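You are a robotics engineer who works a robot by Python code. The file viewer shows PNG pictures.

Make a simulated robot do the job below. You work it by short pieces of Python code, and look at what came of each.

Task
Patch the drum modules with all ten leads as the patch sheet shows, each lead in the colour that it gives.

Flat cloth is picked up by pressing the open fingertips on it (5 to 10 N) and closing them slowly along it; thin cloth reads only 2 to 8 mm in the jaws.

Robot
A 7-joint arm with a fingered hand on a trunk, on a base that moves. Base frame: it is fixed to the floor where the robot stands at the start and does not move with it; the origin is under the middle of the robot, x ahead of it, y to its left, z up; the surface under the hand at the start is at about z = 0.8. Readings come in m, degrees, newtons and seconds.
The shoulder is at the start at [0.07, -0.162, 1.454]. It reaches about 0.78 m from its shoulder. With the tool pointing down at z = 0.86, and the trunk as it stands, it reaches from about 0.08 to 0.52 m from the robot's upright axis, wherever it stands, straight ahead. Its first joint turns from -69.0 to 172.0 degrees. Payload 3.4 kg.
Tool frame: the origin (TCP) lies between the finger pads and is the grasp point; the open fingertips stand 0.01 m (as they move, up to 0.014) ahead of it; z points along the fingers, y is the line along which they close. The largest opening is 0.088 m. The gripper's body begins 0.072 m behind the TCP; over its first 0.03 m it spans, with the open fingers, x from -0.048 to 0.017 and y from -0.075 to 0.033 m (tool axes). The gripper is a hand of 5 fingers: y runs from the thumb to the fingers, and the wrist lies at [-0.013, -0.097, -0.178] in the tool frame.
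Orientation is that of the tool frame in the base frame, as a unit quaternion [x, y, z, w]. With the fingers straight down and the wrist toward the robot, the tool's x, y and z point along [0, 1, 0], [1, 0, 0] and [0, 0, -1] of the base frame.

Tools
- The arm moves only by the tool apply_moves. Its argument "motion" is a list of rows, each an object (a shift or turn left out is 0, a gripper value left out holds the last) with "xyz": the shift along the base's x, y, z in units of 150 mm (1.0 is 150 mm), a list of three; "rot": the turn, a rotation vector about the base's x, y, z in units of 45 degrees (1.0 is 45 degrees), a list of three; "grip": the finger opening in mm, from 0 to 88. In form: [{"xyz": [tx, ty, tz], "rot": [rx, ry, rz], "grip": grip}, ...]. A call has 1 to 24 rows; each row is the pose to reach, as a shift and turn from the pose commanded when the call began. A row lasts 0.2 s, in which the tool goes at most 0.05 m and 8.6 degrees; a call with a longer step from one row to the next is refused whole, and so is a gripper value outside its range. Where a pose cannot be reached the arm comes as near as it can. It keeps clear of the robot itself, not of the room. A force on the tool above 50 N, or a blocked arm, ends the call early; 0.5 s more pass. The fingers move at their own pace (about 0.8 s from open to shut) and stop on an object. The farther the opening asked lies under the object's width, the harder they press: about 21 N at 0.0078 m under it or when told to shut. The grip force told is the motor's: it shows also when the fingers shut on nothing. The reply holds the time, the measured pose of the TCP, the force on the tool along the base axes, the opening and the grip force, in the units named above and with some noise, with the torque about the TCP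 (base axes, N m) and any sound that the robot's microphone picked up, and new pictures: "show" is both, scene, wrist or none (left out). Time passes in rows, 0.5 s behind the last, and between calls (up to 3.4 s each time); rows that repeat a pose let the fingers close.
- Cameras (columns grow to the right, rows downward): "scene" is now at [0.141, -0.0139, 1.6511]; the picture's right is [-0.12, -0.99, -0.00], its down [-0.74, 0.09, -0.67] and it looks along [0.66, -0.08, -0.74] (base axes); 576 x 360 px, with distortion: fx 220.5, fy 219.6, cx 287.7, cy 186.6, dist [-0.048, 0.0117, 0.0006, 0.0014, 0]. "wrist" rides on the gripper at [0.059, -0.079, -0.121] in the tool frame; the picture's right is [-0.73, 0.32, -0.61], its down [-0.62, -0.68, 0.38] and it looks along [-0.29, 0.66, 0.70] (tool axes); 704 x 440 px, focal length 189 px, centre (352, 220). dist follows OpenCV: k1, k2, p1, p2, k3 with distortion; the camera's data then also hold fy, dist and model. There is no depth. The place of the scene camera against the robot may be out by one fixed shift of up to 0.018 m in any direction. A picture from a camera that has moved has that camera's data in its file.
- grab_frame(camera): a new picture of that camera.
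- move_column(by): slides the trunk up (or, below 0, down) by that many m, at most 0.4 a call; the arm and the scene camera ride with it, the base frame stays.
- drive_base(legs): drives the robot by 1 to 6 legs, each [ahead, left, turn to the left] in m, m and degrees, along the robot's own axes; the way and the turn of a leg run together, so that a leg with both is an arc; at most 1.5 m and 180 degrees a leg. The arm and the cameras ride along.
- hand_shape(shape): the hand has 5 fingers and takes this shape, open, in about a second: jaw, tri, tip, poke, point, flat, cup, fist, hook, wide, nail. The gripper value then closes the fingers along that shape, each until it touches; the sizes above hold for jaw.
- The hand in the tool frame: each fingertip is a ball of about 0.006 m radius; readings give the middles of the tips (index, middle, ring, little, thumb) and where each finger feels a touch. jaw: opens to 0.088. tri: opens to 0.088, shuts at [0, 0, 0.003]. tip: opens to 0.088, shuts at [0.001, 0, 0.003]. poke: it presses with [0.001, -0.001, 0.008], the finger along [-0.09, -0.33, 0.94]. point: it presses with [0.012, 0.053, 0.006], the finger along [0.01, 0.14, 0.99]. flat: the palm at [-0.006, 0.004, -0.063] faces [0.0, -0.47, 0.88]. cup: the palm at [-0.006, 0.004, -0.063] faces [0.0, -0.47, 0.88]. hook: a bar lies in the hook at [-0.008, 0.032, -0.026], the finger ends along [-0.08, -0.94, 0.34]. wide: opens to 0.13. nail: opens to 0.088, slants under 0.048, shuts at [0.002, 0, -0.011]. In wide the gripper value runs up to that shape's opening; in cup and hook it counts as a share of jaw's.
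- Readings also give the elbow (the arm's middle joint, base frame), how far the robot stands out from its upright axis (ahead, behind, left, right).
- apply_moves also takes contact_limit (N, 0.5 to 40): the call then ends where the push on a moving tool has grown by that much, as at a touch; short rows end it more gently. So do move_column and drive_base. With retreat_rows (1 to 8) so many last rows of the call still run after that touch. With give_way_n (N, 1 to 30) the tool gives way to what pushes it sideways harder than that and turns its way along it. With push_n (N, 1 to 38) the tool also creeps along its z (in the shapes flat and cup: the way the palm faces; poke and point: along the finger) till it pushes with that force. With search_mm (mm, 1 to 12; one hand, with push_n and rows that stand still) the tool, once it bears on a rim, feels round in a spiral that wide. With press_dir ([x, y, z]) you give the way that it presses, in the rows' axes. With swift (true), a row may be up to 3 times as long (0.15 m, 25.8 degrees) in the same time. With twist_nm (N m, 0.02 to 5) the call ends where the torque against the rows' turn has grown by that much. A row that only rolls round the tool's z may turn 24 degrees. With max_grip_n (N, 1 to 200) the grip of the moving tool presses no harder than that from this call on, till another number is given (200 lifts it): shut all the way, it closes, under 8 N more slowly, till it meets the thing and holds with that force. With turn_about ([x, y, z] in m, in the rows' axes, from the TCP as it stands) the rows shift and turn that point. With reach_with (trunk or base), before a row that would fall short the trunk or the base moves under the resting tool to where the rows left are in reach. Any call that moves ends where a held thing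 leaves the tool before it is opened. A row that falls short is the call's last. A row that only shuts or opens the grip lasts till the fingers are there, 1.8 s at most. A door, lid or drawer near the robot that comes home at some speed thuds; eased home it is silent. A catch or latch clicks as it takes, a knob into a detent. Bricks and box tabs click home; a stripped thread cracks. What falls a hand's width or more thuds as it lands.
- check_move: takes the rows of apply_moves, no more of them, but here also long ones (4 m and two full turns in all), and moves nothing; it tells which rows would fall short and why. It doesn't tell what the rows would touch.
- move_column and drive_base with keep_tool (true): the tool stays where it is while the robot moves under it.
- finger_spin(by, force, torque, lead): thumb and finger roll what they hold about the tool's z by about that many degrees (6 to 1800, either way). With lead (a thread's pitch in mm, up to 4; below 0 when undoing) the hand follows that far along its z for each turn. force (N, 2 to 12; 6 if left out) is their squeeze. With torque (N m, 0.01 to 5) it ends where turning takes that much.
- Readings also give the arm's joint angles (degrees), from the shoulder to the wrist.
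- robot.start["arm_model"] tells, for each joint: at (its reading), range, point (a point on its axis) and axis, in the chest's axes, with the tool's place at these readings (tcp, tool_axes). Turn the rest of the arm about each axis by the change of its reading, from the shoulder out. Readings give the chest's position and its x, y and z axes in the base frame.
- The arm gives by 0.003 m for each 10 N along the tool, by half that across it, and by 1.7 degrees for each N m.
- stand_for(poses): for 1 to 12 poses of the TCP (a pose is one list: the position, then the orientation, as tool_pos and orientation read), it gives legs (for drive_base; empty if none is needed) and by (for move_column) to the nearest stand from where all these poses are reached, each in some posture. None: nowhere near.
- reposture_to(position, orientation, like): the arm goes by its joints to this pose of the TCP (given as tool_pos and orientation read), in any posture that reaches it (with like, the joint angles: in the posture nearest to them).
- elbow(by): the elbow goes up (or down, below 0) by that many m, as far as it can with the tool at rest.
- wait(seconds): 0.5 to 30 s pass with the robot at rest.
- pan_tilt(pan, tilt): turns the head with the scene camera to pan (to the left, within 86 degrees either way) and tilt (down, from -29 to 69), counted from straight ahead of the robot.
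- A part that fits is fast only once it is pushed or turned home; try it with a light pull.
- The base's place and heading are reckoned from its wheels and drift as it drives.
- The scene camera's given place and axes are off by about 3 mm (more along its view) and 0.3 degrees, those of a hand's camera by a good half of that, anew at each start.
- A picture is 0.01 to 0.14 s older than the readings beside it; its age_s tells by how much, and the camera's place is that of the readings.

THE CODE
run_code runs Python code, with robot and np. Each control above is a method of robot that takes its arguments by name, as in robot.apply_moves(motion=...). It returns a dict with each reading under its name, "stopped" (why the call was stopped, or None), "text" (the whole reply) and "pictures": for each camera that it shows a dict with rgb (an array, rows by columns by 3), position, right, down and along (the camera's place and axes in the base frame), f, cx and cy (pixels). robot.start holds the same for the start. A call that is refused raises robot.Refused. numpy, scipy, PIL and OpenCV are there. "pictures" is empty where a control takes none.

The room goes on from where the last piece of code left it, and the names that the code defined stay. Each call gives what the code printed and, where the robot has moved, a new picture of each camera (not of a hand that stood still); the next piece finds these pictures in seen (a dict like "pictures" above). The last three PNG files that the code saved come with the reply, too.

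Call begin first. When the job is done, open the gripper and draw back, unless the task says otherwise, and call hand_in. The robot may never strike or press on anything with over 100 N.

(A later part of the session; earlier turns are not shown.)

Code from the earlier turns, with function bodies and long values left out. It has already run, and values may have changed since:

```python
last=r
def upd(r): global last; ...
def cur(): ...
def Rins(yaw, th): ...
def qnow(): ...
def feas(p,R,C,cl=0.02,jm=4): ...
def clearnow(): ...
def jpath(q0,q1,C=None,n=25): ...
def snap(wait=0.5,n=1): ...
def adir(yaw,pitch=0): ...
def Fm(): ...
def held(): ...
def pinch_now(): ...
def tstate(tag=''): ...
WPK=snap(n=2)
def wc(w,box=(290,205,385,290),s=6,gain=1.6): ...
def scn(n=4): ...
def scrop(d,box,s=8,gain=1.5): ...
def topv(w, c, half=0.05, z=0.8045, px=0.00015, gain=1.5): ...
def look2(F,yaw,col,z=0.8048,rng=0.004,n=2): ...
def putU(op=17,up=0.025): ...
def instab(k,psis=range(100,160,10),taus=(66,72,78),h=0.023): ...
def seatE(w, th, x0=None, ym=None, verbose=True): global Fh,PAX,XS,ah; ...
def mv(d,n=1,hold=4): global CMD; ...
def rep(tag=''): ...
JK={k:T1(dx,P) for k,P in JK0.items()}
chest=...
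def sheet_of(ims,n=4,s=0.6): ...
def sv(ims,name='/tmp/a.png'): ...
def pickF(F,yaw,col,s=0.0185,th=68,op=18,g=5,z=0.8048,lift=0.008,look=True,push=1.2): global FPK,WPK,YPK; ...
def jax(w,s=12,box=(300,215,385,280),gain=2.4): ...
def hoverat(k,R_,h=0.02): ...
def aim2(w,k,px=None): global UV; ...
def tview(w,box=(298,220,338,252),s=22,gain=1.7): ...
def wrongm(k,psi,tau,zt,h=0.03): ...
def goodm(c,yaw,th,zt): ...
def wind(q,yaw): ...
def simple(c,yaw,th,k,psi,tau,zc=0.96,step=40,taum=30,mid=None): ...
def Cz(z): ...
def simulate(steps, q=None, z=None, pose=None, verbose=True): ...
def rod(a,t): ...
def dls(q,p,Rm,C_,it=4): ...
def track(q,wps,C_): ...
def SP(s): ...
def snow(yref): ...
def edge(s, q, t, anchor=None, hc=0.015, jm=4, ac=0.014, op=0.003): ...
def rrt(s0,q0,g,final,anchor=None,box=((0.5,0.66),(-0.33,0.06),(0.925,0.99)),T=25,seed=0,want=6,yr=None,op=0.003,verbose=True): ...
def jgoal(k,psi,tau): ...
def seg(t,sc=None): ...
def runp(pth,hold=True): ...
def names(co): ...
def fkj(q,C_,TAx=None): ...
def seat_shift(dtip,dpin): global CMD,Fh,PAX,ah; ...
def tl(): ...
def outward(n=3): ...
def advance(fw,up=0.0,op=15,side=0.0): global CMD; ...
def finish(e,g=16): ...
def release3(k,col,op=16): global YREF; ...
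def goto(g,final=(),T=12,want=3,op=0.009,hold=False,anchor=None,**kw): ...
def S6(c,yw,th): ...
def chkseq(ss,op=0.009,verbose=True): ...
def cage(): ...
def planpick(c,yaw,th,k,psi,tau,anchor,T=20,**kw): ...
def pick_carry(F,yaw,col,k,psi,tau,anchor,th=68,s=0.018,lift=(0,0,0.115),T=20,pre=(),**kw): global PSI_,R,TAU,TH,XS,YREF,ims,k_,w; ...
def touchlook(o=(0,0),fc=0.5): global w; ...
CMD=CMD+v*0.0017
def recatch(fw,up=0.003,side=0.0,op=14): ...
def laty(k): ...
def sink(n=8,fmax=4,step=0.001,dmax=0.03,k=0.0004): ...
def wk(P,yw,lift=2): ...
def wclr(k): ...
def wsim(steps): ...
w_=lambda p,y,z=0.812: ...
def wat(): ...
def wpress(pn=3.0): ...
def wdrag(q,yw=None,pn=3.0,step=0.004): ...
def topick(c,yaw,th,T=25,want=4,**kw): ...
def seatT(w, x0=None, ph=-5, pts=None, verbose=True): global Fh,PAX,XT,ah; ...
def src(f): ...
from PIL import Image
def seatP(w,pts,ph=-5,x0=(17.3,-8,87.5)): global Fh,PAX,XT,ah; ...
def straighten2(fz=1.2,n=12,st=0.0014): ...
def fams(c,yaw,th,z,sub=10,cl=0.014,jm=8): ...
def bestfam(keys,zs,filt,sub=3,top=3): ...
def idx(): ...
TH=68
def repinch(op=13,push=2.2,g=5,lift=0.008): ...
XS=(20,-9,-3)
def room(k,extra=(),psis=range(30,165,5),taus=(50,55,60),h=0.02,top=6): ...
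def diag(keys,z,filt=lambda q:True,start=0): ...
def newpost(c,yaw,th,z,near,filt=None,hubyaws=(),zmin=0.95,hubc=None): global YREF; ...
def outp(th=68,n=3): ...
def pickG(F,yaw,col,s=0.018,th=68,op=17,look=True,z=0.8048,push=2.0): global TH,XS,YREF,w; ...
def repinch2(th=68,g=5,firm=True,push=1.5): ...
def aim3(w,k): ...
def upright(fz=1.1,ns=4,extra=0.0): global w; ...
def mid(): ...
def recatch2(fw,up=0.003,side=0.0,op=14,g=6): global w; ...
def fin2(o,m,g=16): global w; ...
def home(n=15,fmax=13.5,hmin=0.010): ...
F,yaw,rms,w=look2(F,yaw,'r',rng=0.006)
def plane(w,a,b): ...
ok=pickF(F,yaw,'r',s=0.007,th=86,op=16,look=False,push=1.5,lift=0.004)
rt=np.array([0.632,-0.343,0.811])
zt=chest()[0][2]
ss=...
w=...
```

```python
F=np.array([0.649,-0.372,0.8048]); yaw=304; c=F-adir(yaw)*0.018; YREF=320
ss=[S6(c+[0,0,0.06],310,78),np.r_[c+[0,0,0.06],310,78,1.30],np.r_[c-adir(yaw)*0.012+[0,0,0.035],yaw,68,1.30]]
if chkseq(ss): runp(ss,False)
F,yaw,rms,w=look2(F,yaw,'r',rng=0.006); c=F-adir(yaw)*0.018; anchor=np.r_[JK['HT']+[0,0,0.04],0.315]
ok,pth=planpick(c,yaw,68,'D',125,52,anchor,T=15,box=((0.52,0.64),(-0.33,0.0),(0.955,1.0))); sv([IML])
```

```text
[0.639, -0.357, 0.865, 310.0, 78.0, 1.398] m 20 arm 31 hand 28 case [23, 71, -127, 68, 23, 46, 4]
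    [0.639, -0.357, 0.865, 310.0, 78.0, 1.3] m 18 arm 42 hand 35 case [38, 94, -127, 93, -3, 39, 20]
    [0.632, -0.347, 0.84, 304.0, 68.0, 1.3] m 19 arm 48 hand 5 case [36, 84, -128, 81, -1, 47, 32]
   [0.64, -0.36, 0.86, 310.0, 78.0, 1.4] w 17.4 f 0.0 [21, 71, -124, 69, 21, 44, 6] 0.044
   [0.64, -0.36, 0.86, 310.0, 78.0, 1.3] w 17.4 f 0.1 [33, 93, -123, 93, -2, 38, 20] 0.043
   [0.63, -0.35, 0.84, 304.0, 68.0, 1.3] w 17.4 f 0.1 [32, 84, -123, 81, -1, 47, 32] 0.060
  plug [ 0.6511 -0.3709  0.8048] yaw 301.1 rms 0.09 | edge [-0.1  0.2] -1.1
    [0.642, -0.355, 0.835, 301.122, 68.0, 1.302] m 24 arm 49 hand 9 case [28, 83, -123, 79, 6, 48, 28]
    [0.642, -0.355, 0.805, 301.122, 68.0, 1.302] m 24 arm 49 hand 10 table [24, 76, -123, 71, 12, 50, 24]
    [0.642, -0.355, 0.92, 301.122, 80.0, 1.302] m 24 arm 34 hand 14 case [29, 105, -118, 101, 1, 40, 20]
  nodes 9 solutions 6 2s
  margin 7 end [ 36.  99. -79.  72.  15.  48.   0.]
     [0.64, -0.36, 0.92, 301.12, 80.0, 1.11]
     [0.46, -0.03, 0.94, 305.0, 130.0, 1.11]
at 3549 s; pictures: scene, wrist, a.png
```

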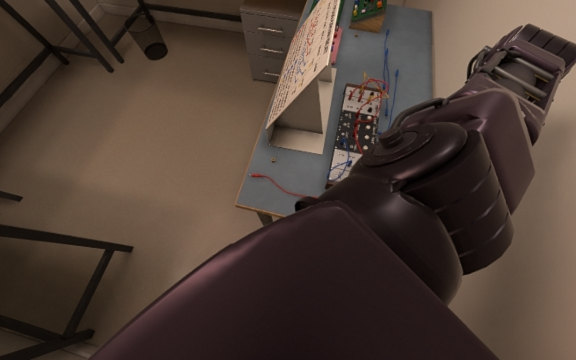

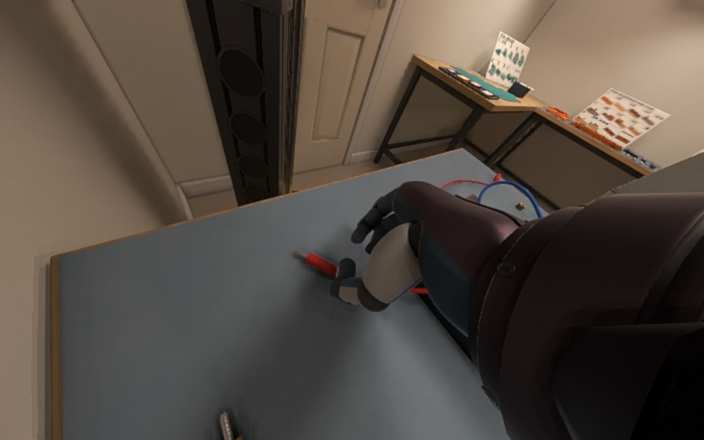

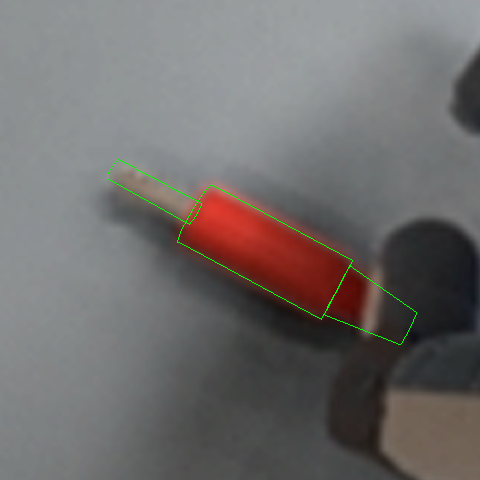

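```python
def pickH(F,yaw,col,s=0.018,th=68,op=17,look=False,z=0.8048,push=1.8):
    global XS,YREF,TH,w
    TH=th; ok=pickF(F,yaw%360,col,s=s,th=th,op=op,look=look,z=z,push=push); YREF=yaw
    if not ok: w=snap(n=1); sv([IML,wc(w)]); return False
    o=outp(th); print('  outward %.1f'%o)
    if o>1.8 or last['grip_width']<0.0052: repinch2(th,firm=False); o=outp(th,2)
    if last['grasp_force']<3.6 and o<2.8:
        upd(robot.apply_moves(motion=[{'grip':0}]*5,max_grip_n=8)); tstate('  firm'); upd(robot.apply_moves(motion=[{'grip':0}]*2,max_grip_n=4.8)); tstate('  cap'); print('  outward %.1f'%outp(th,2))
    XS=(20,-9.5,-5); w=snap(n=2); im=seatE(w,th); sv([im,wc(w)]); return held()
k_='D'; PSI_,TAU=125,52; R=Rins(PSI_,TAU); print(pickH(F,yaw,'r'))
```

```text
down -2.6  shut -2.8 w 6.4 f 2.9 Fz 1.2 sep 19.0 I[  2.8   6.7 -10.7] T[  1.5 -12.2 -12.3] t0[-0.6 -3.5  0.8] t4[-0.7  5.3  3.7]
  lift w 5.7 f 3.2 Fz 0.2 sep 18.4 I[  2.6   6.  -10.1] T[  1.5 -12.2 -12.3] t0[-0.1 -3.1  0.6] t4[0.  5.  1.7]
  outward 2.1
  z 0.8061
  shut w 6.1 f 3.1 Fz 1.3 sep 19.3 I[ 3.3  8.6 -9.9] T[  1.6 -10.5 -12. ] t0[-0.6 -4.5 -0.2] t4[-0.6  3.9  2.8]
  lift w 6.1 f 3.1 Fz -0.1 sep 19.3 I[ 3.3  8.6 -9.9] T[  1.6 -10.5 -12. ] t0[-1.8 -4.7  0.6] t4[-0.3  4.1  1.7]
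  outward 2.7
  seat front [21.2 -2.8 -2.3] z -9.9 phi -5.2 ym -1.0 tip [34.2 -4.   2.9] n 47 rms 1.00
True
at 3567 s; pictures: scene, wrist, a.png
```

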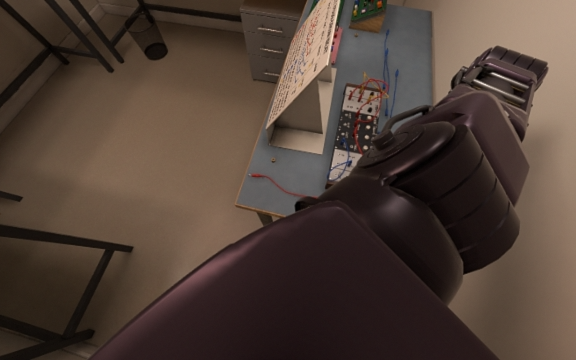

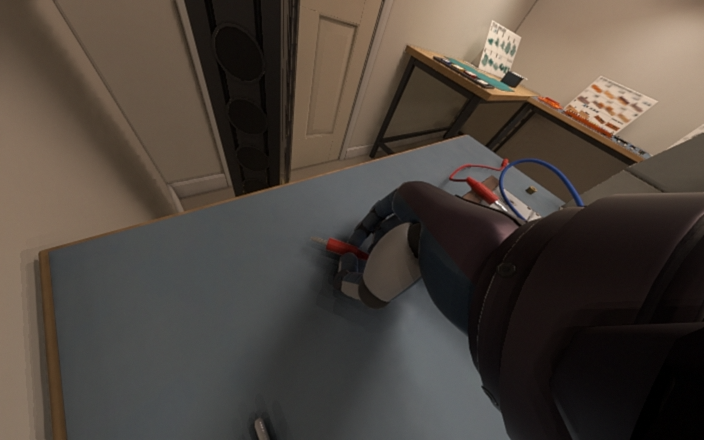

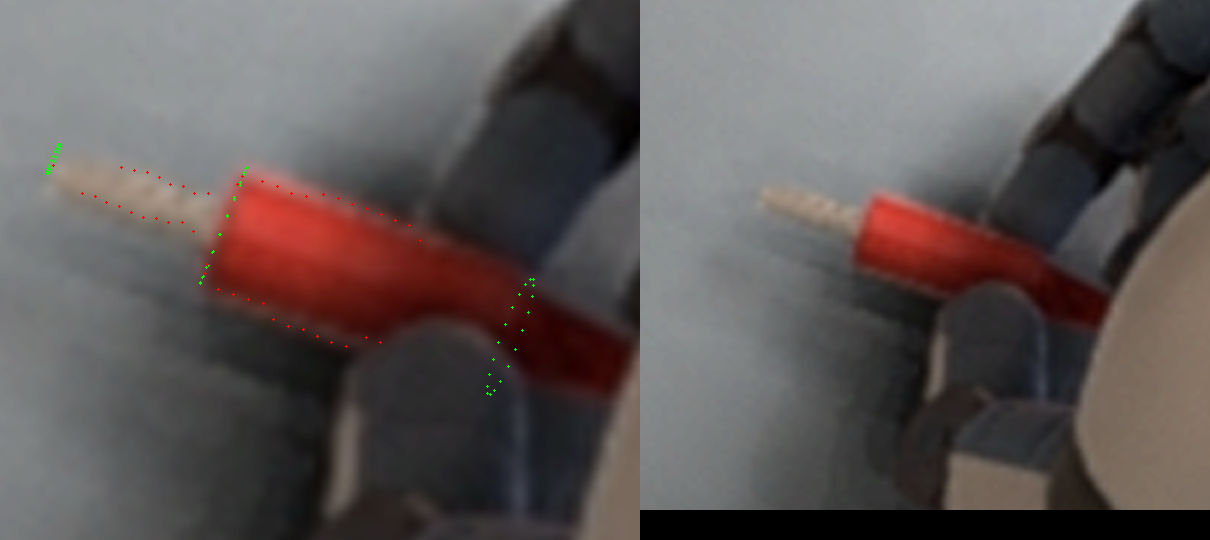

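```python
instab('D',psis=range(41,51,2),taus=(50,53,56),h=0.021)
s=snow(YREF); print(s)
def trial(ss,verbose=True): return chkseq([np.array(x,float) for x in ss],op=0.003,verbose=verbose)
g,fin=jgoal('D',45,52)
for zt in (1.30,1.22):
    print(zt); ss=[np.r_[s[0]+0.004,s[1]-0.003,0.87,301,74,s[5]],np.r_[0.62,-0.34,0.95,298,90,s[5]],np.r_[0.62,-0.34,0.95,298,90,zt],np.r_[0.53,-0.27,1.02,285,105,zt],np.r_[0.48,-0.15,1.04,255,115,zt],np.r_[0.475,-0.05,1.0,230,125,zt],np.r_[g,zt]]+[np.r_[f,zt] for f in fin]; print(trial(ss))
```

```text
41 50:  12 sheet r0 | 53:  10 sheet r0 | 56:   6 sheet r0
43 50:  12 KT    r0 | 53:  12 KT    r0 | 56:  10 sheet r0
45 50:  12 KT    r0 | 53:  12 KT    r0 | 56:  12 KT    r0
47 50:  11 BO    r74 | 53:   9 BO    r0 | 56:   8 BO    r0
49 50:   6 BO    r77 | 53:   3 BO    r81 | 56:   2 BO    r0
[  0.6439  -0.3533   0.8142 301.1874  68.0573   1.302 ]
1.3
    [0.648, -0.356, 0.87, 301.0, 74.0, 1.302] m 25 arm 35 hand 17 case [27, 93, -120, 89, 6, 43, 21]
    [0.62, -0.34, 0.95, 298.0, 90.0, 1.302] m 27 arm 36 hand 43 wall [32, 113, -117, 109, 8, 36, 12]
    [0.62, -0.34, 0.95, 298.0, 90.0, 1.3] m 30 arm 39 hand 49 wall [32, 113, -117, 109, 7, 36, 12]
    [0.53, -0.27, 1.02, 285.0, 105.0, 1.3] m 20 arm 26 hand 56 wall [37, 124, -101, 124, 15, 21, 19]
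    [0.48, -0.15, 1.04, 255.0, 115.0, 1.3] m 20 arm 17 hand 55 sheet [52, 117, -93, 122, 27, -13, 30]
    [0.475, -0.05, 1.0, 230.0, 125.0, 1.3] m 23 arm 19 hand 39 sheet [69, 99, -105, 106, 16, -40, 50]
    [0.462, -0.026, 0.94, 225.0, 130.0, 1.3] m 35 arm 27 hand 22 sheet [65, 85, -112, 93, 6, -46, 67]
    [0.462, -0.026, 0.9, 225.0, 142.0, 1.3] m 23 arm 18 hand 18 sheet [59, 74, -115, 86, -3, -58, 75]
    [0.462, -0.026, 0.865, 225.0, 142.0, 1.3] m 23 arm 18 hand 10 KT [54, 69, -116, 79, -4, -56, 81]
True
1.22
    [0.648, -0.356, 0.87, 301.0, 74.0, 1.302] m 25 arm 35 hand 17 case [27, 93, -120, 89, 6, 43, 21]
    [0.62, -0.34, 0.95, 298.0, 90.0, 1.302] m 27 arm 36 hand 43 wall [32, 113, -117, 109, 8, 36, 12]
    [0.62, -0.34, 0.95, 298.0, 90.0, 1.22] m 20 arm 39 hand 49 wall [23, 127, -106, 117, 3, 42, 18]
    [0.53, -0.27, 1.02, 285.0, 105.0, 1.22] m 9 arm 49 hand 56 wall [27, 138, -89, 129, 14, 30, 27]
    [0.48, -0.15, 1.04, 255.0, 115.0, 1.22] m 9 arm 45 hand 55 sheet [29, 130, -71, 126, 30, -4, 41]
    [0.475, -0.05, 1.0, 230.0, 125.0, 1.22] m 19 arm 43 hand 39 sheet [32, 109, -64, 113, 29, -39, 47]
    [0.462, -0.026, 0.94, 225.0, 130.0, 1.22] m 32 arm 27 hand 22 sheet [32, 95, -66, 104, 19, -49, 51]
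    [0.462, -0.026, 0.9, 225.0, 142.0, 1.22] m 20 arm 18 hand 18 sheet [29, 86, -69, 100, 3, -61, 55]
    [0.462, -0.026, 0.865, 225.0, 142.0, 1.22] m 20 arm 18 hand 10 KT [27, 81, -70, 95, -1, -60, 59]
True
at 3567 s; pictures: none, as the robot has not moved
```

```python
PSI_,TAU=45,53; R=Rins(PSI_,TAU); g,fin=jgoal('D',45,53); zt=s[5]
ss=[np.r_[s[0]+0.004,s[1]-0.003,0.87,301,74,zt],np.r_[0.62,-0.34,0.95,298,90,zt],np.r_[0.53,-0.27,1.02,285,105,zt],np.r_[0.48,-0.15,1.04,255,115,zt],np.r_[0.475,-0.05,1.0,230,125,zt],np.r_[g,zt]]+[np.r_[f,zt] for f in fin]
ims=[]; ok=runp(ss[:3]); w3=snap(n=1); ok=ok and runp(ss[3:4]); sheet_of(ims,n=4); Image.fromarray(w3['rgb']).save('/tmp/w3.png'); tstate()
```

```text
[0.65, -0.36, 0.87, 301.0, 74.0, 1.3] w 6.1 f 3.0 [26, 93, -119, 90, 6, 43, 20] 0.035
   [0.62, -0.34, 0.95, 298.0, 90.0, 1.3] w 6.1 f 3.0 [30, 113, -116, 109, 9, 36, 10] 0.046
   elbow by 0.010 -> [0.6941, -0.3488, 1.4218]
   [0.53, -0.27, 1.02, 285.0, 105.0, 1.3] w 6.1 f 2.4 [32, 124, -99, 125, 24, 21, 10] 0.035
   elbow by 0.015 -> [0.6797, -0.341, 1.4322]
   elbow by 0.017 -> [0.6776, -0.3381, 1.429]
   [0.48, -0.15, 1.04, 255.0, 115.0, 1.3] w 6.1 f 2.7 [11, 120, -71, 122, 129, 19, -60] 0.048
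 w 6.1 f 3.8 Fz 0.1 sep 19.0 I[  3.2   8.3 -10.2] T[  1.6 -10.5 -12. ] t0[-1.6 -4.4 -0.5] t4[0.3 5.5 1.9]
at 3581 s; pictures: scene, wrist, o.png, w3.png
```

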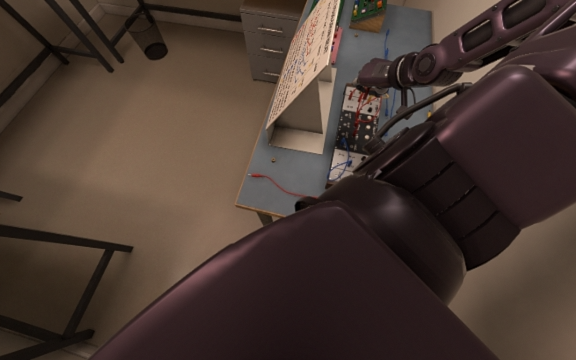

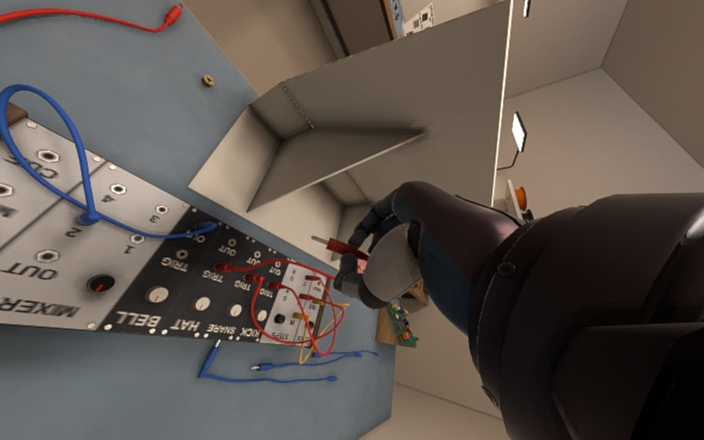

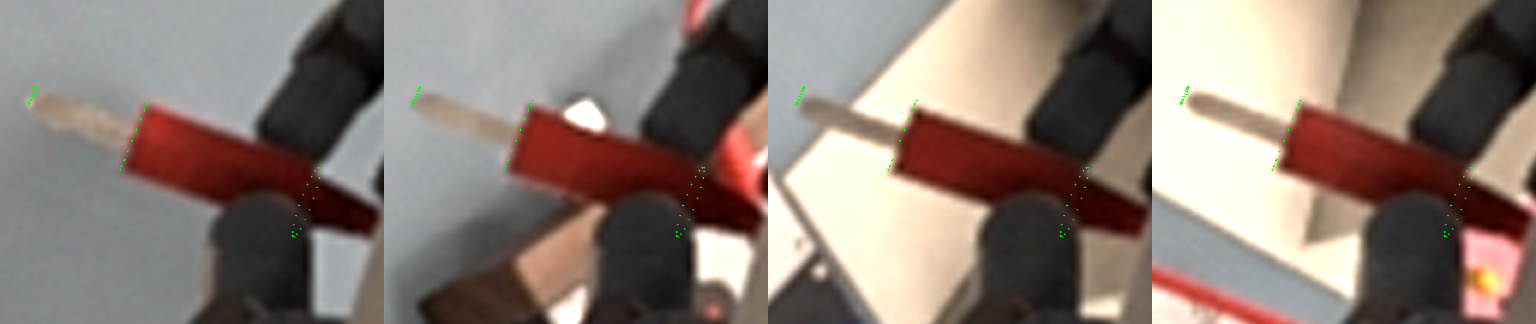

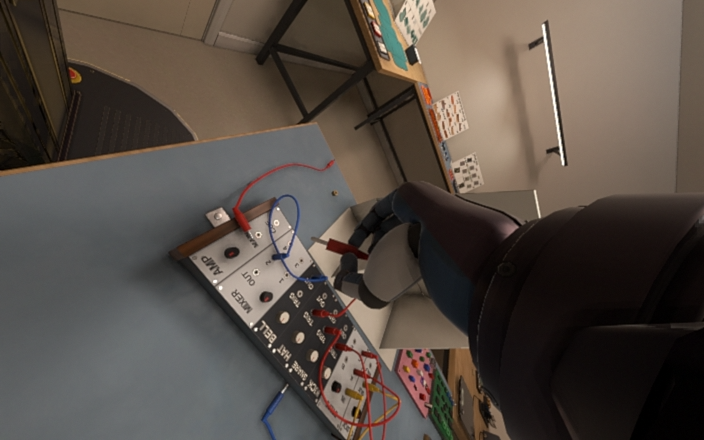

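```python
zt=chest()[0][2]; ss=[np.r_[x[:5],zt] for x in ss]; print(trial(ss[4:])); d=scn(); sv([scrop(d,(310,40,420,170),s=6)])
```

```text
[0.475, -0.05, 1.0, 230.0, 125.0, 1.302] m 0 arm 43 hand 39 sheet [-47, 126, -32, 106, 164, 40, -53]
    [0.462, -0.026, 0.94, 225.0, 131.0, 1.302] m -50 arm -1000 hand 22 sheet [-47, 126, -32, 106, 164, 40, -53]
    [0.462, -0.026, 0.9, 225.0, 143.0, 1.302] m -50 arm -1000 hand 17 sheet [-47, 126, -32, 106, 164, 40, -53]
    [0.462, -0.026, 0.865, 225.0, 143.0, 1.302] m -50 arm -1000 hand 10 KT [-47, 126, -32, 106, 164, 40, -53]
False
at 3581 s; pictures: a.png
```

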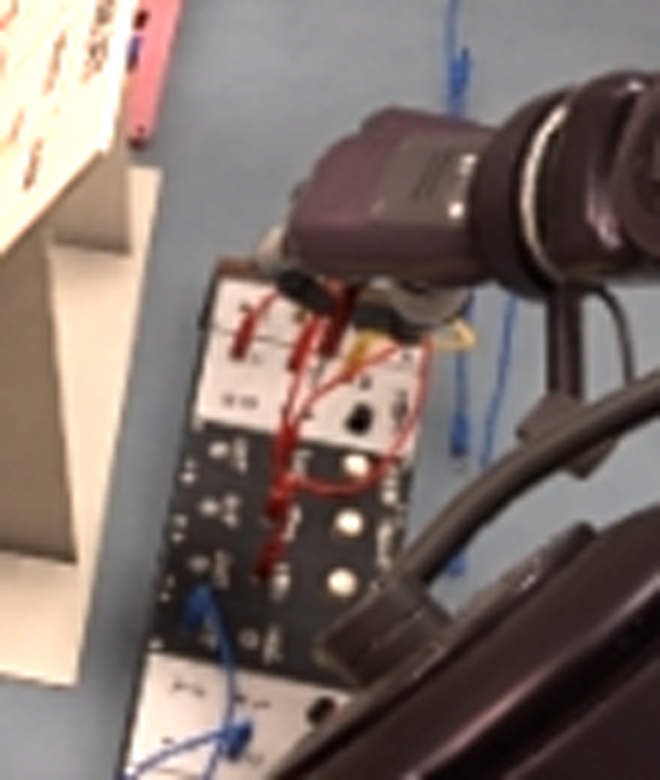

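```python
pth=rrt(snow(YREF),qnow(),g,fin,anchor,T=12,want=4,box=((0.46,0.54),(-0.18,-0.02),(0.99,1.06)),yr=(215,265))
Q,E=feas(*cur(),chest(),cl=0.025,jm=10); Q=[q for q in Q if -60<np.degrees(q[4])<60]
for q in Q[::max(1,len(Q)//10)]:
    cc,zz,ps=jpath(qnow(),q); s_=snow(YREF); qq=q; M=99
    for t in ss[4:]:
        ok,(s_,qq,m)=edge(s_,qq,t,None,hc=-1,jm=3,ac=0.012); M=min(M,m)
        if not ok: break
    print(np.round(np.degrees(q)),'clear %.3f z %.3f dev %.3f'%(cc,zz,np.linalg.norm(np.array(ps)-cur()[0],axis=1).max()),ok,round(M))
```

```text
nodes 12 solutions 4 2s
  margin 15 end [ 42.  69. -99.  78.  -7. -57.  75.]
     [0.46, -0.04, 1.06, 262.86, 81.9, 1.3]
     [0.46, -0.03, 0.94, 225.0, 131.0, 1.3]
[  3. 121. -68. 121. -57. -23. 128.] clear 0.041 z 0.991 dev 0.074 False 10
[ 11. 119. -71. 121. -52. -19. 121.] clear 0.039 z 0.994 dev 0.068 False 13
[ 19. 118. -75. 121. -43. -15. 110.] clear 0.038 z 0.997 dev 0.062 True 25
[ 27. 117. -80. 121. -30. -13.  95.] clear 0.036 z 1.002 dev 0.056 True 24
[ 36. 117. -85. 121. -11. -11.  73.] clear 0.035 z 1.007 dev 0.049 True 23
[ 45. 116. -90. 121.  11. -11.  49.] clear 0.028 z 1.013 dev 0.042 True 22
at 3581 s; pictures: none, as the robot has not moved
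```

```python
ims=[]; ok=runp(pth[:1]); zt=chest()[0][2]; rest=[np.r_[g,zt]]+[np.r_[f,zt] for f in fin]
if ok and trial(rest): ok=runp([(snow(YREF)+rest[0])/2]); print(trial(rest))
sheet_of(ims,n=3)
```

```text
[0.46, -0.04, 1.06, 262.86, 81.9, 1.3] w 6.0 f 2.9 [59, 90, -78, 59, 139, -65, -72] 0.031
    [0.462, -0.026, 0.94, 225.0, 131.0, 1.301] m 24 arm 26 hand 22 sheet [49, 85, -94, 94, 6, -48, 65]
    [0.462, -0.026, 0.9, 225.0, 143.0, 1.301] m 22 arm 17 hand 17 sheet [44, 75, -97, 87, -4, -59, 70]
    [0.462, -0.026, 0.865, 225.0, 143.0, 1.301] m 22 arm 17 hand 10 KT [41, 69, -98, 79, -7, -57, 74]
   [0.46, -0.03, 1.0, 244.06, 106.61, 1.3] w 6.1 f 3.1 [40, 98, -78, 88, 99, -13, -26] 0.034
    [0.462, -0.026, 0.94, 225.0, 131.0, 1.301] m 33 arm 26 hand 22 sheet [47, 85, -92, 94, 6, -48, 64]
    [0.462, -0.026, 0.9, 225.0, 143.0, 1.301] m 22 arm 17 hand 17 sheet [43, 75, -95, 86, -5, -59, 69]
    [0.462, -0.026, 0.865, 225.0, 143.0, 1.301] m 22 arm 17 hand 10 KT [40, 69, -96, 79, -7, -57, 74]
True
at 3587 s; pictures: scene, wrist, o.png
```

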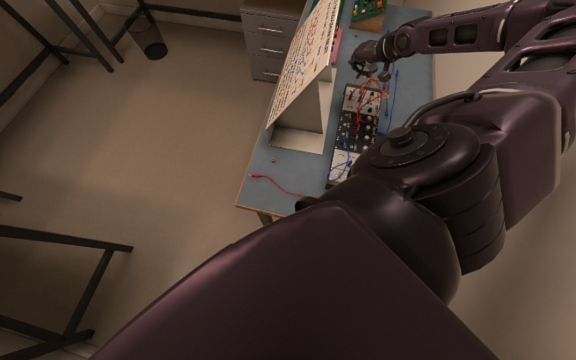

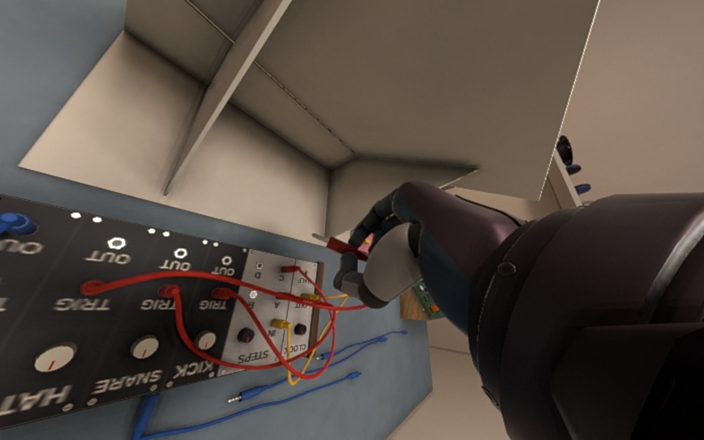

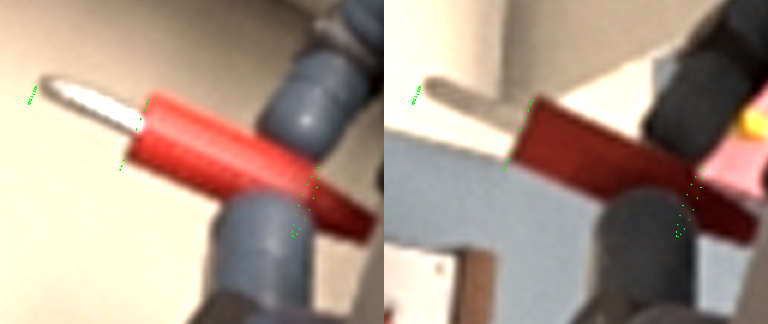

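```python
ims=[]; ok=runp(rest[:1]); w3=snap(n=1); print(Fm()); sheet_of(ims,n=3); d=scn(); sv([scrop(d,(310,40,420,170),s=6)])
```

```text
[0.46, -0.03, 0.94, 225.0, 131.0, 1.3] w 5.2 f 3.2 [45, 85, -90, 94, 6, -48, 64] 0.024
[ 0.03 -0.37  0.27]
at 3591 s; pictures: scene, wrist, o.png, a.png
```

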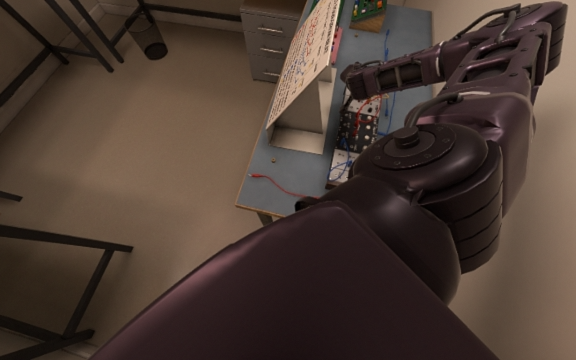

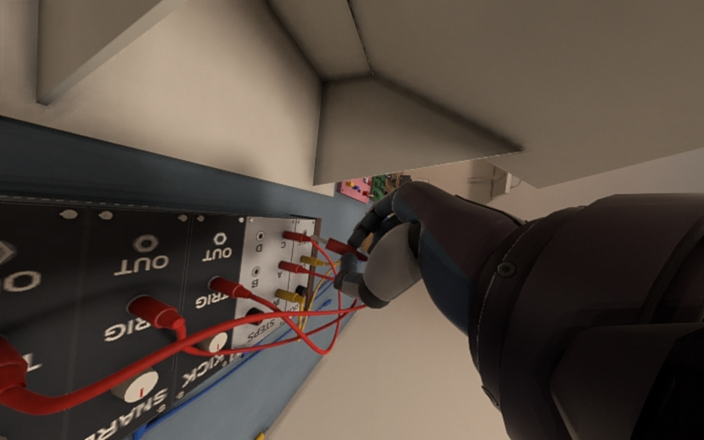

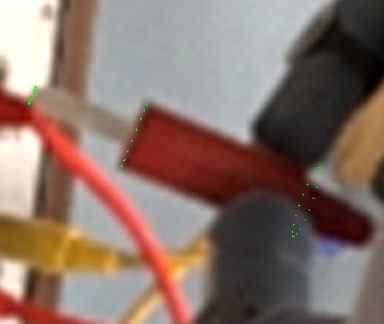

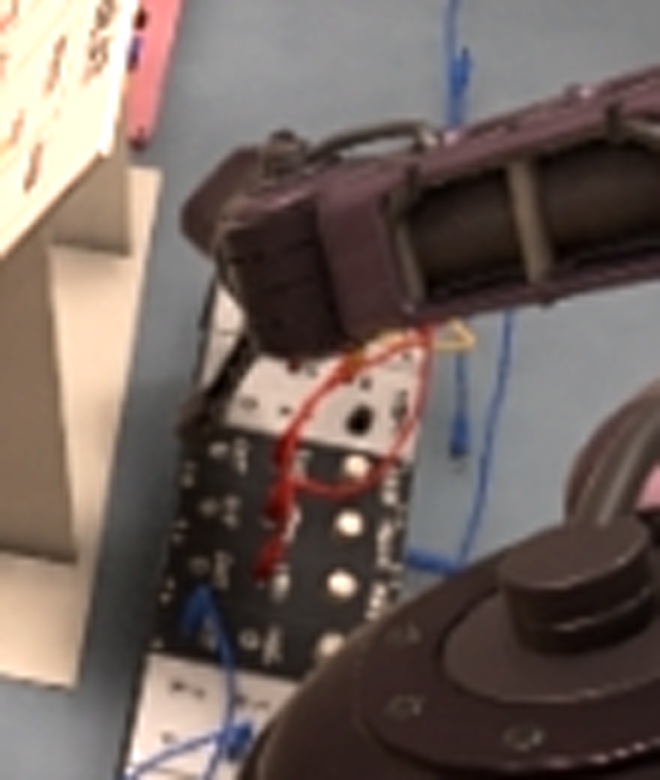

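```python
ims=[]; runp(rest[1:2]); print(Fm()); w=hoverat('D',R,0.014); tstate(); XS=(21,-9.5,-5); im=seatE(w,68); print('  outward',outward(2),last['joint angles'],Fm(),clearnow())
aim2(w,'D'); sv([im,tview(w,box=(280,210,340,255),s=12)])
```

```text
[0.46, -0.03, 0.9, 225.0, 143.0, 1.3] w 5.0 f 2.6 [40, 75, -92, 87, -5, -60, 69] 0.017
[-0.03  0.07 -0.1 ]
 w 4.7 f 2.8 Fz -0.2 sep 18.5 I[  3.3   8.1 -10.3] T[  2.1 -10.4 -10.8] t0[-1.5 -4.1  0.8] t4[0.1 4.9 1.5]
  seat front [21.4 -2.2 -2.3] z -9.9 phi -2.8 ym -1.1 tip [34.4 -2.9  3. ] n 50 rms 0.70
  outward 0.002605800761340286 [39.6, 74.2, -92.3, 83.9, -5.9, -57.3, 69.9] [-0.09  0.09 -0.17] 0.021921670311465226
  jack px [294.6 231.2] q 0.90 model [293.8 230.6]
  J shift [ 0.3 -0.2  0.7] tip [ 0.4  1.2 13.5] axis [-0.24  0.1  -0.97]
at 3594 s; pictures: scene, wrist, a.png
```

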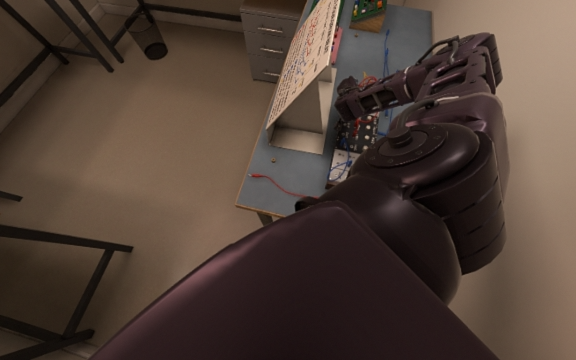

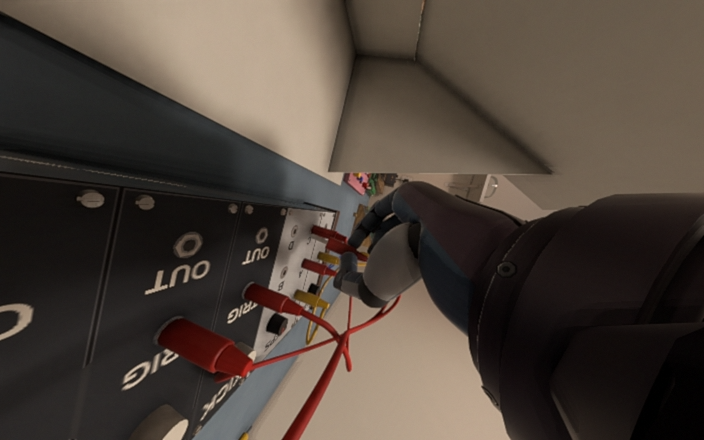

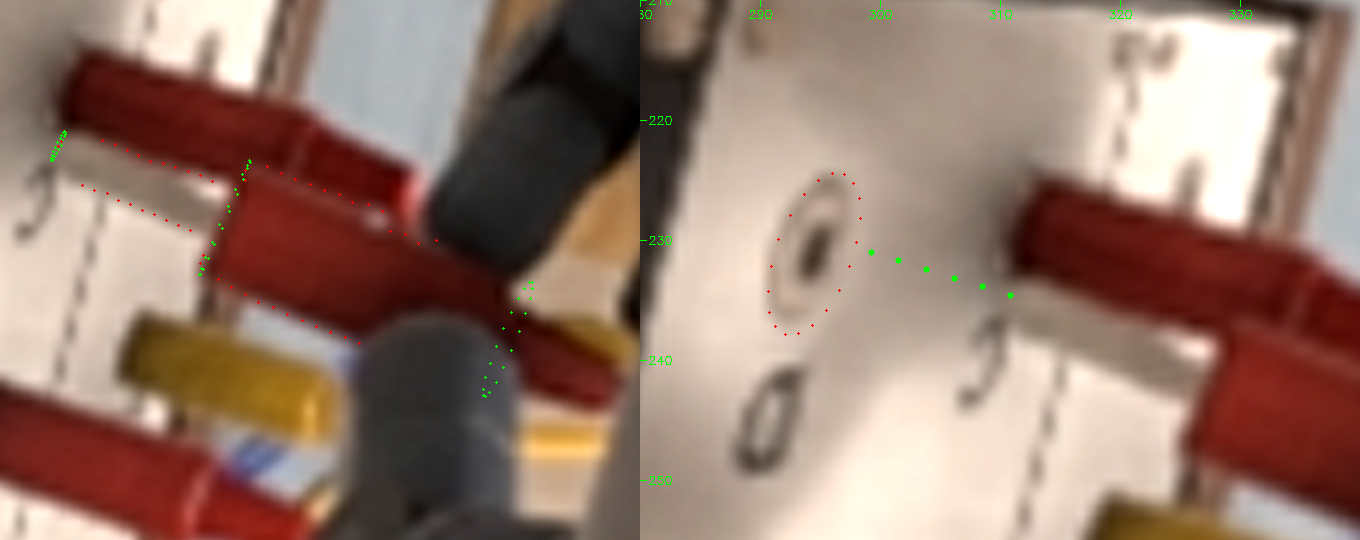

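```python
def approach(k,gain=1.8):
    global w
    mv([0,0,0.005]-CMD,hold=2); w=snap(n=3); i0=tview(w,box=(296,220,336,252),s=18,gain=gain); aim3(w,k); z_,im=touchlook((0,0)); sv([i0,tview(w,box=(296,220,336,252),s=18,gain=gain)])
approach('D')
```

```text
J shift [0.3 0.1 0.7] tip [1.3 0.5 4. ] axis [-0.24  0.1  -0.97]
   (0, 0) z -2.3 F [ 0.1 -0.1  0.6] w 4.6 read [-1.1 -1.5 -1.6]
at 3606 s; pictures: scene, wrist, a.png
```

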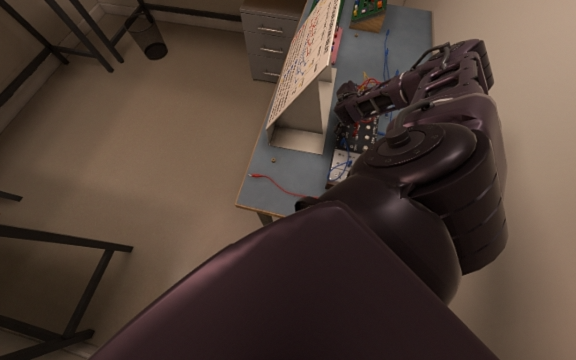

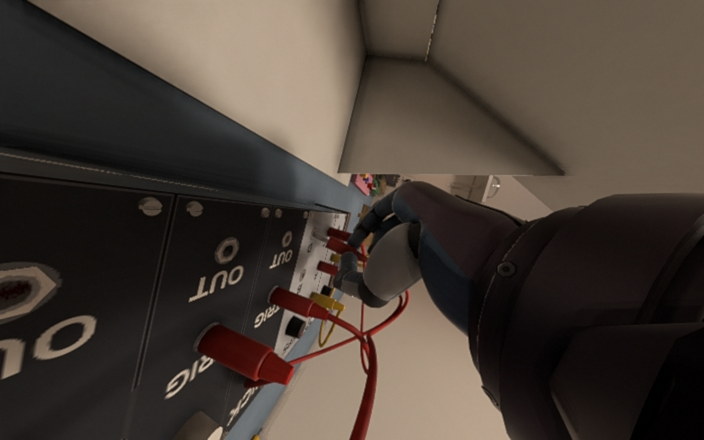

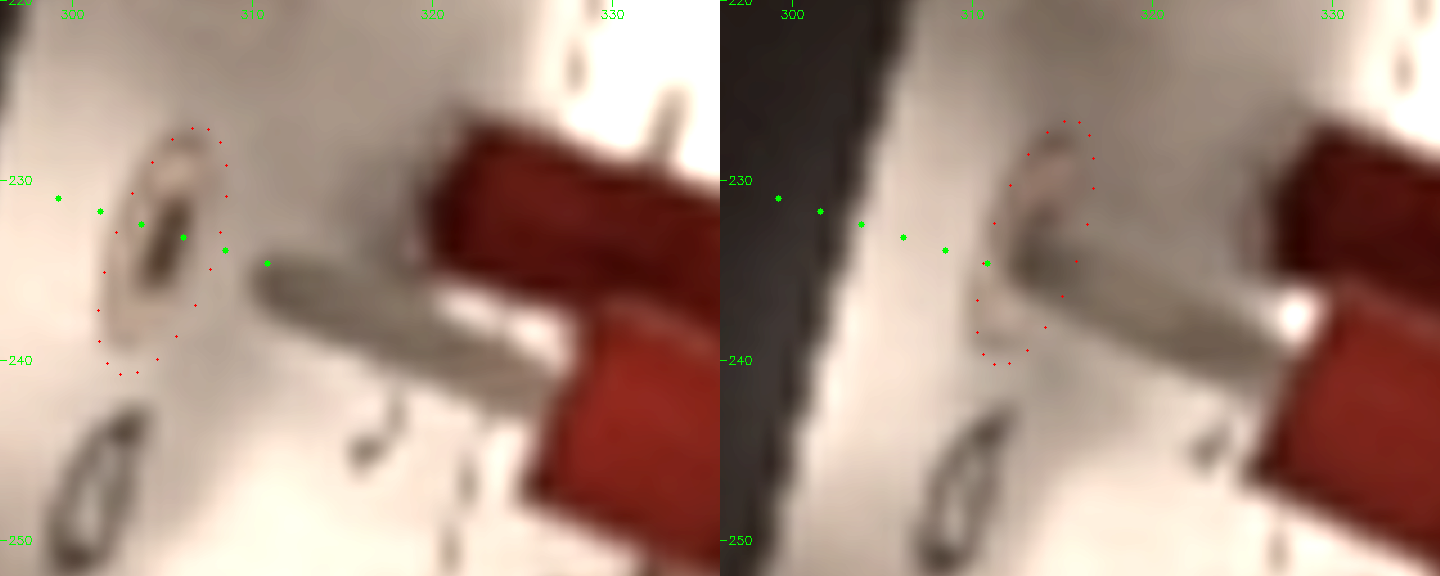

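```python
i0=tview(w,box=(296,220,336,252),s=18,gain=1.8); z_,im=touchlook((1.5,0.6)); sv([i0,tview(w,box=(296,220,336,252),s=18,gain=1.8)])
```

```text
(1.5, 0.6) z -3.6 F [0.1 0.1 0.8] w 5.8 read [ 0.3 -0.1 -4.8]
at 3620 s; pictures: scene, wrist, a.png
```

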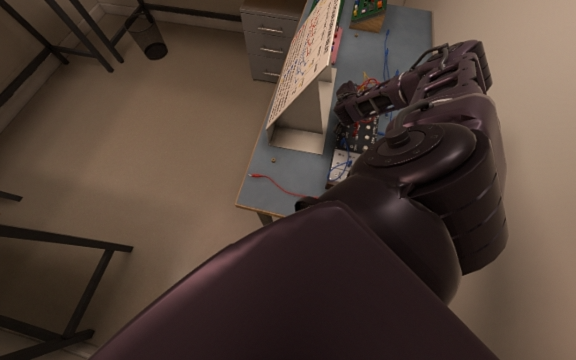

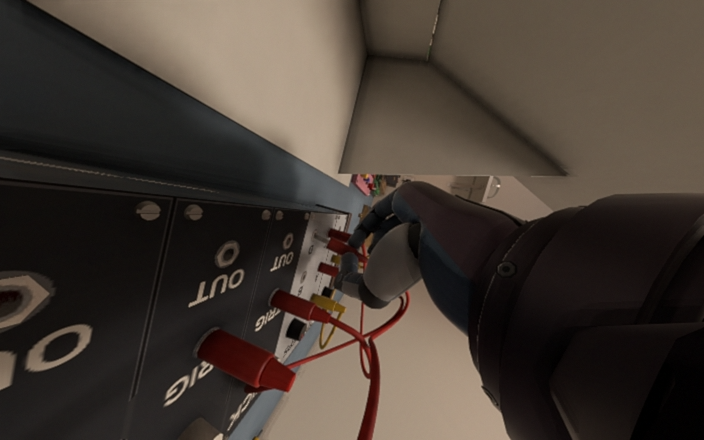

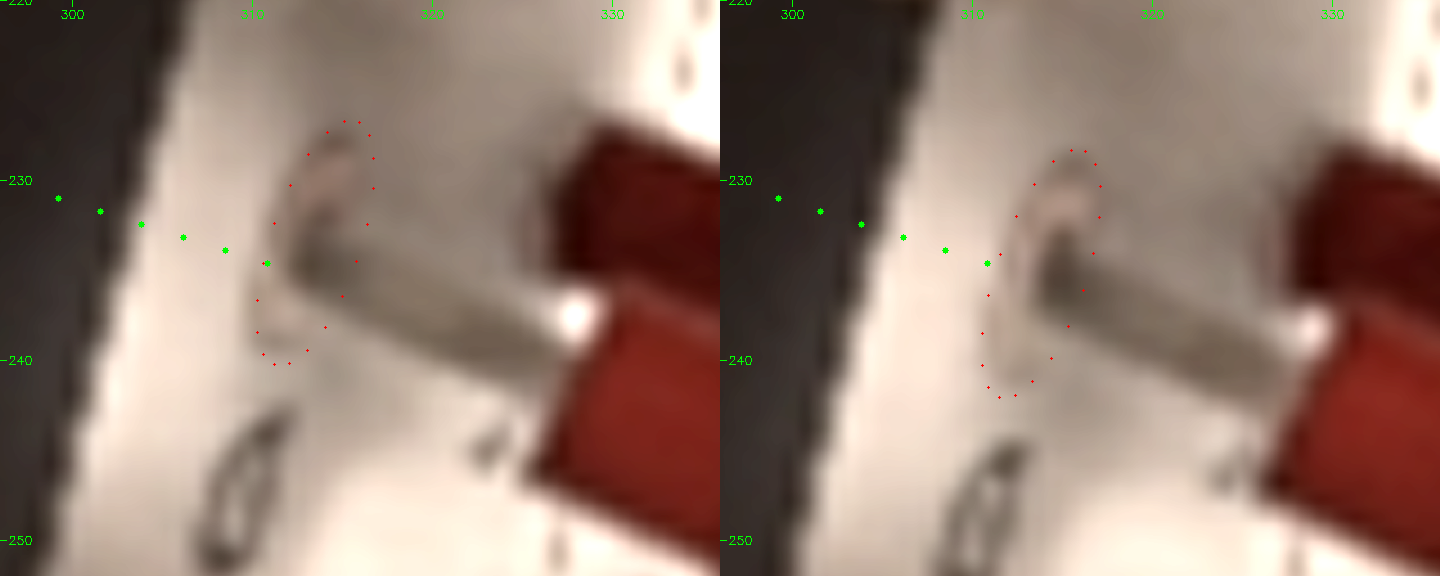

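```python
upright(ns=3)
```

```text
pinch [ 9.8 -3.  29.4]
  str pinch cmd 8.4 -2.6 h 28.9 read 8.6 -3.5 30.0 | F 0.1 -0.1 1.6 w 5.7 g 3 
  str pinch cmd 7.1 -2.2 h 28.9 read 5.6 -5.3 30.1 | F 0.8 -0.3 2.3 w 5.5 g 4 
  str pinch cmd 5.7 -1.8 h 29.3 read 5.4 -5.4 29.4 | F 0.0 -0.2 1.3 w 6.0 g 3 
  str pinch cmd 4.4 -1.3 h 29.3 read 2.8 -3.0 30.6 | F 0.1 0.0 0.6 w 6.1 g 3 
  str pinch cmd 3.1 -0.9 h 28.8 read 2.2 -2.0 30.2 | F 0.6 0.2 1.3 w 6.1 g 3 
  str pinch cmd 1.7 -0.5 h 28.8 read 0.4 -2.5 30.2 | F -0.1 -0.0 1.2 w 4.8 g 3 
  str pinch cmd 0.4 -0.1 h 28.8 read 0.1 -0.9 30.2 | F 0.5 0.2 0.5 w 4.6 g 3 
  str pinch cmd 0.0 0.0 h 28.3 read 0.2 -0.8 30.2 | F 0.1 0.1 1.4 w 4.6 g 3 
  sink pinch cmd 0.0 0.0 h 27.4 read 0.2 -0.9 30.2 | F 0.7 -0.4 1.4 w 4.6 g 3 
  sink pinch cmd 0.0 0.0 h 26.5 read -1.5 -1.2 28.3 | F -0.0 0.2 1.5 w 4.5 g 3 
  sink pinch cmd 0.0 0.0 h 25.6 read -1.1 -1.4 25.9 | F 0.2 0.3 1.9 w 4.7 g 3 
  outward 0.007476825293587286 mid [-0.4 -2.8 25.9]
at 3631 s; pictures: scene, wrist, a.png
```

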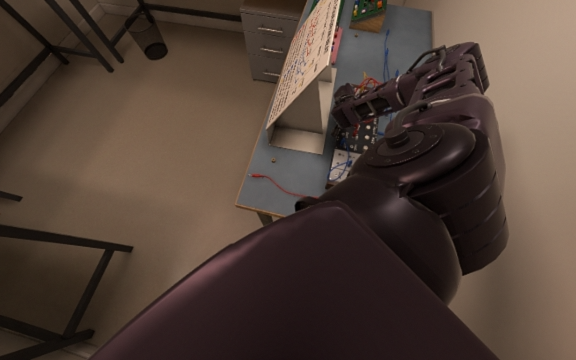

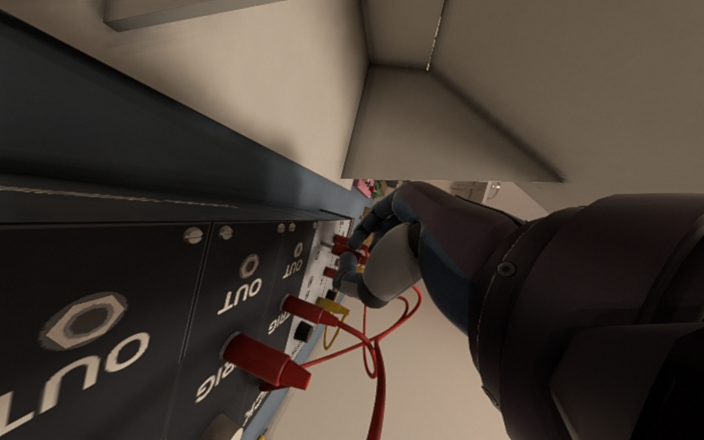

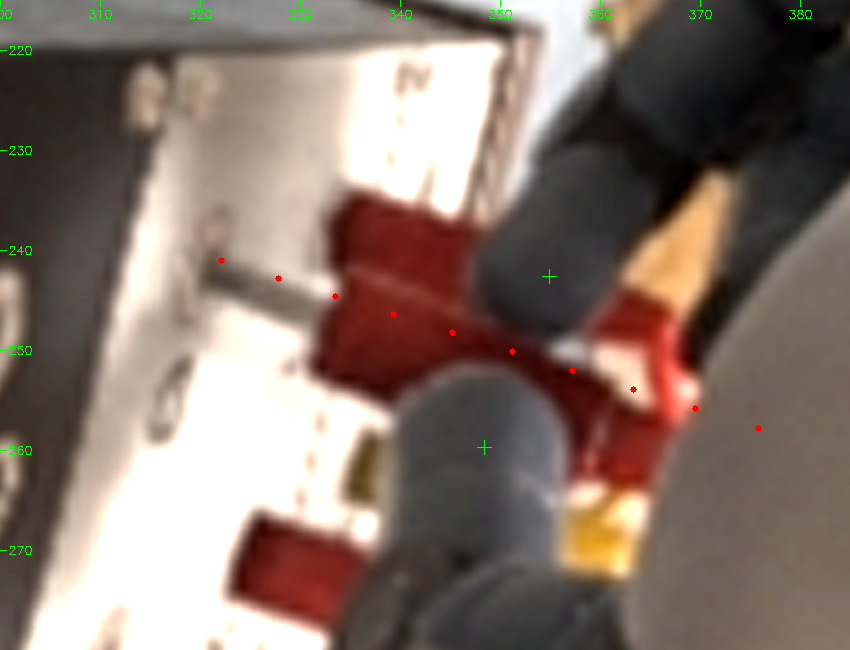

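```python
mv([0,0,0.0007],hold=3); rep('ease')
for i in range(2): mv(-adir(PSI_)*0.0012,hold=3); rep('str')
for i in range(2): mv([0,0,-0.0008],hold=3); rep('sink')
w=snap(n=2,wait=0); i0=jax(w,s=8,gain=2)
o_,m_=recatch2(0.006,up=0.003); sv([i0,jax(w,s=8,gain=2)])
```

```text
ease pinch cmd 0.0 0.0 h 26.3 read -1.0 -1.2 26.0 | F -0.3 0.1 0.4 w 4.5 g 3 
  str pinch cmd -1.0 0.7 h 26.3 read -1.0 -0.8 26.9 | F -0.2 0.1 0.0 w 4.4 g 3 
  str pinch cmd -2.0 1.3 h 26.3 read -2.5 1.9 26.1 | F 0.2 0.2 0.7 w 4.1 g 3 
  sink pinch cmd -2.0 1.3 h 25.5 read -2.6 1.9 26.1 | F 0.2 0.3 0.1 w 4.1 g 3 
  sink pinch cmd -2.0 1.3 h 24.7 read -3.0 2.1 25.7 | F 0.2 -0.0 1.3 w 4.1 g 3 
  shut w 6.4 f 5.9 Fz -0.0 sep 17.8 I[  2.6   6.8 -11.7] T[  1.7 -11.  -11.6] t0[ 0.8 -3.6  1.5] t4[ 0.3  5.1 -1. ]
  room (0.0064, 'KT') outward 0.7 mid(fw,left,h) [ 1.  -1.  30.3] F [-0.5  0.4 -0.2]
at 3642 s; pictures: scene, wrist, a.png
```

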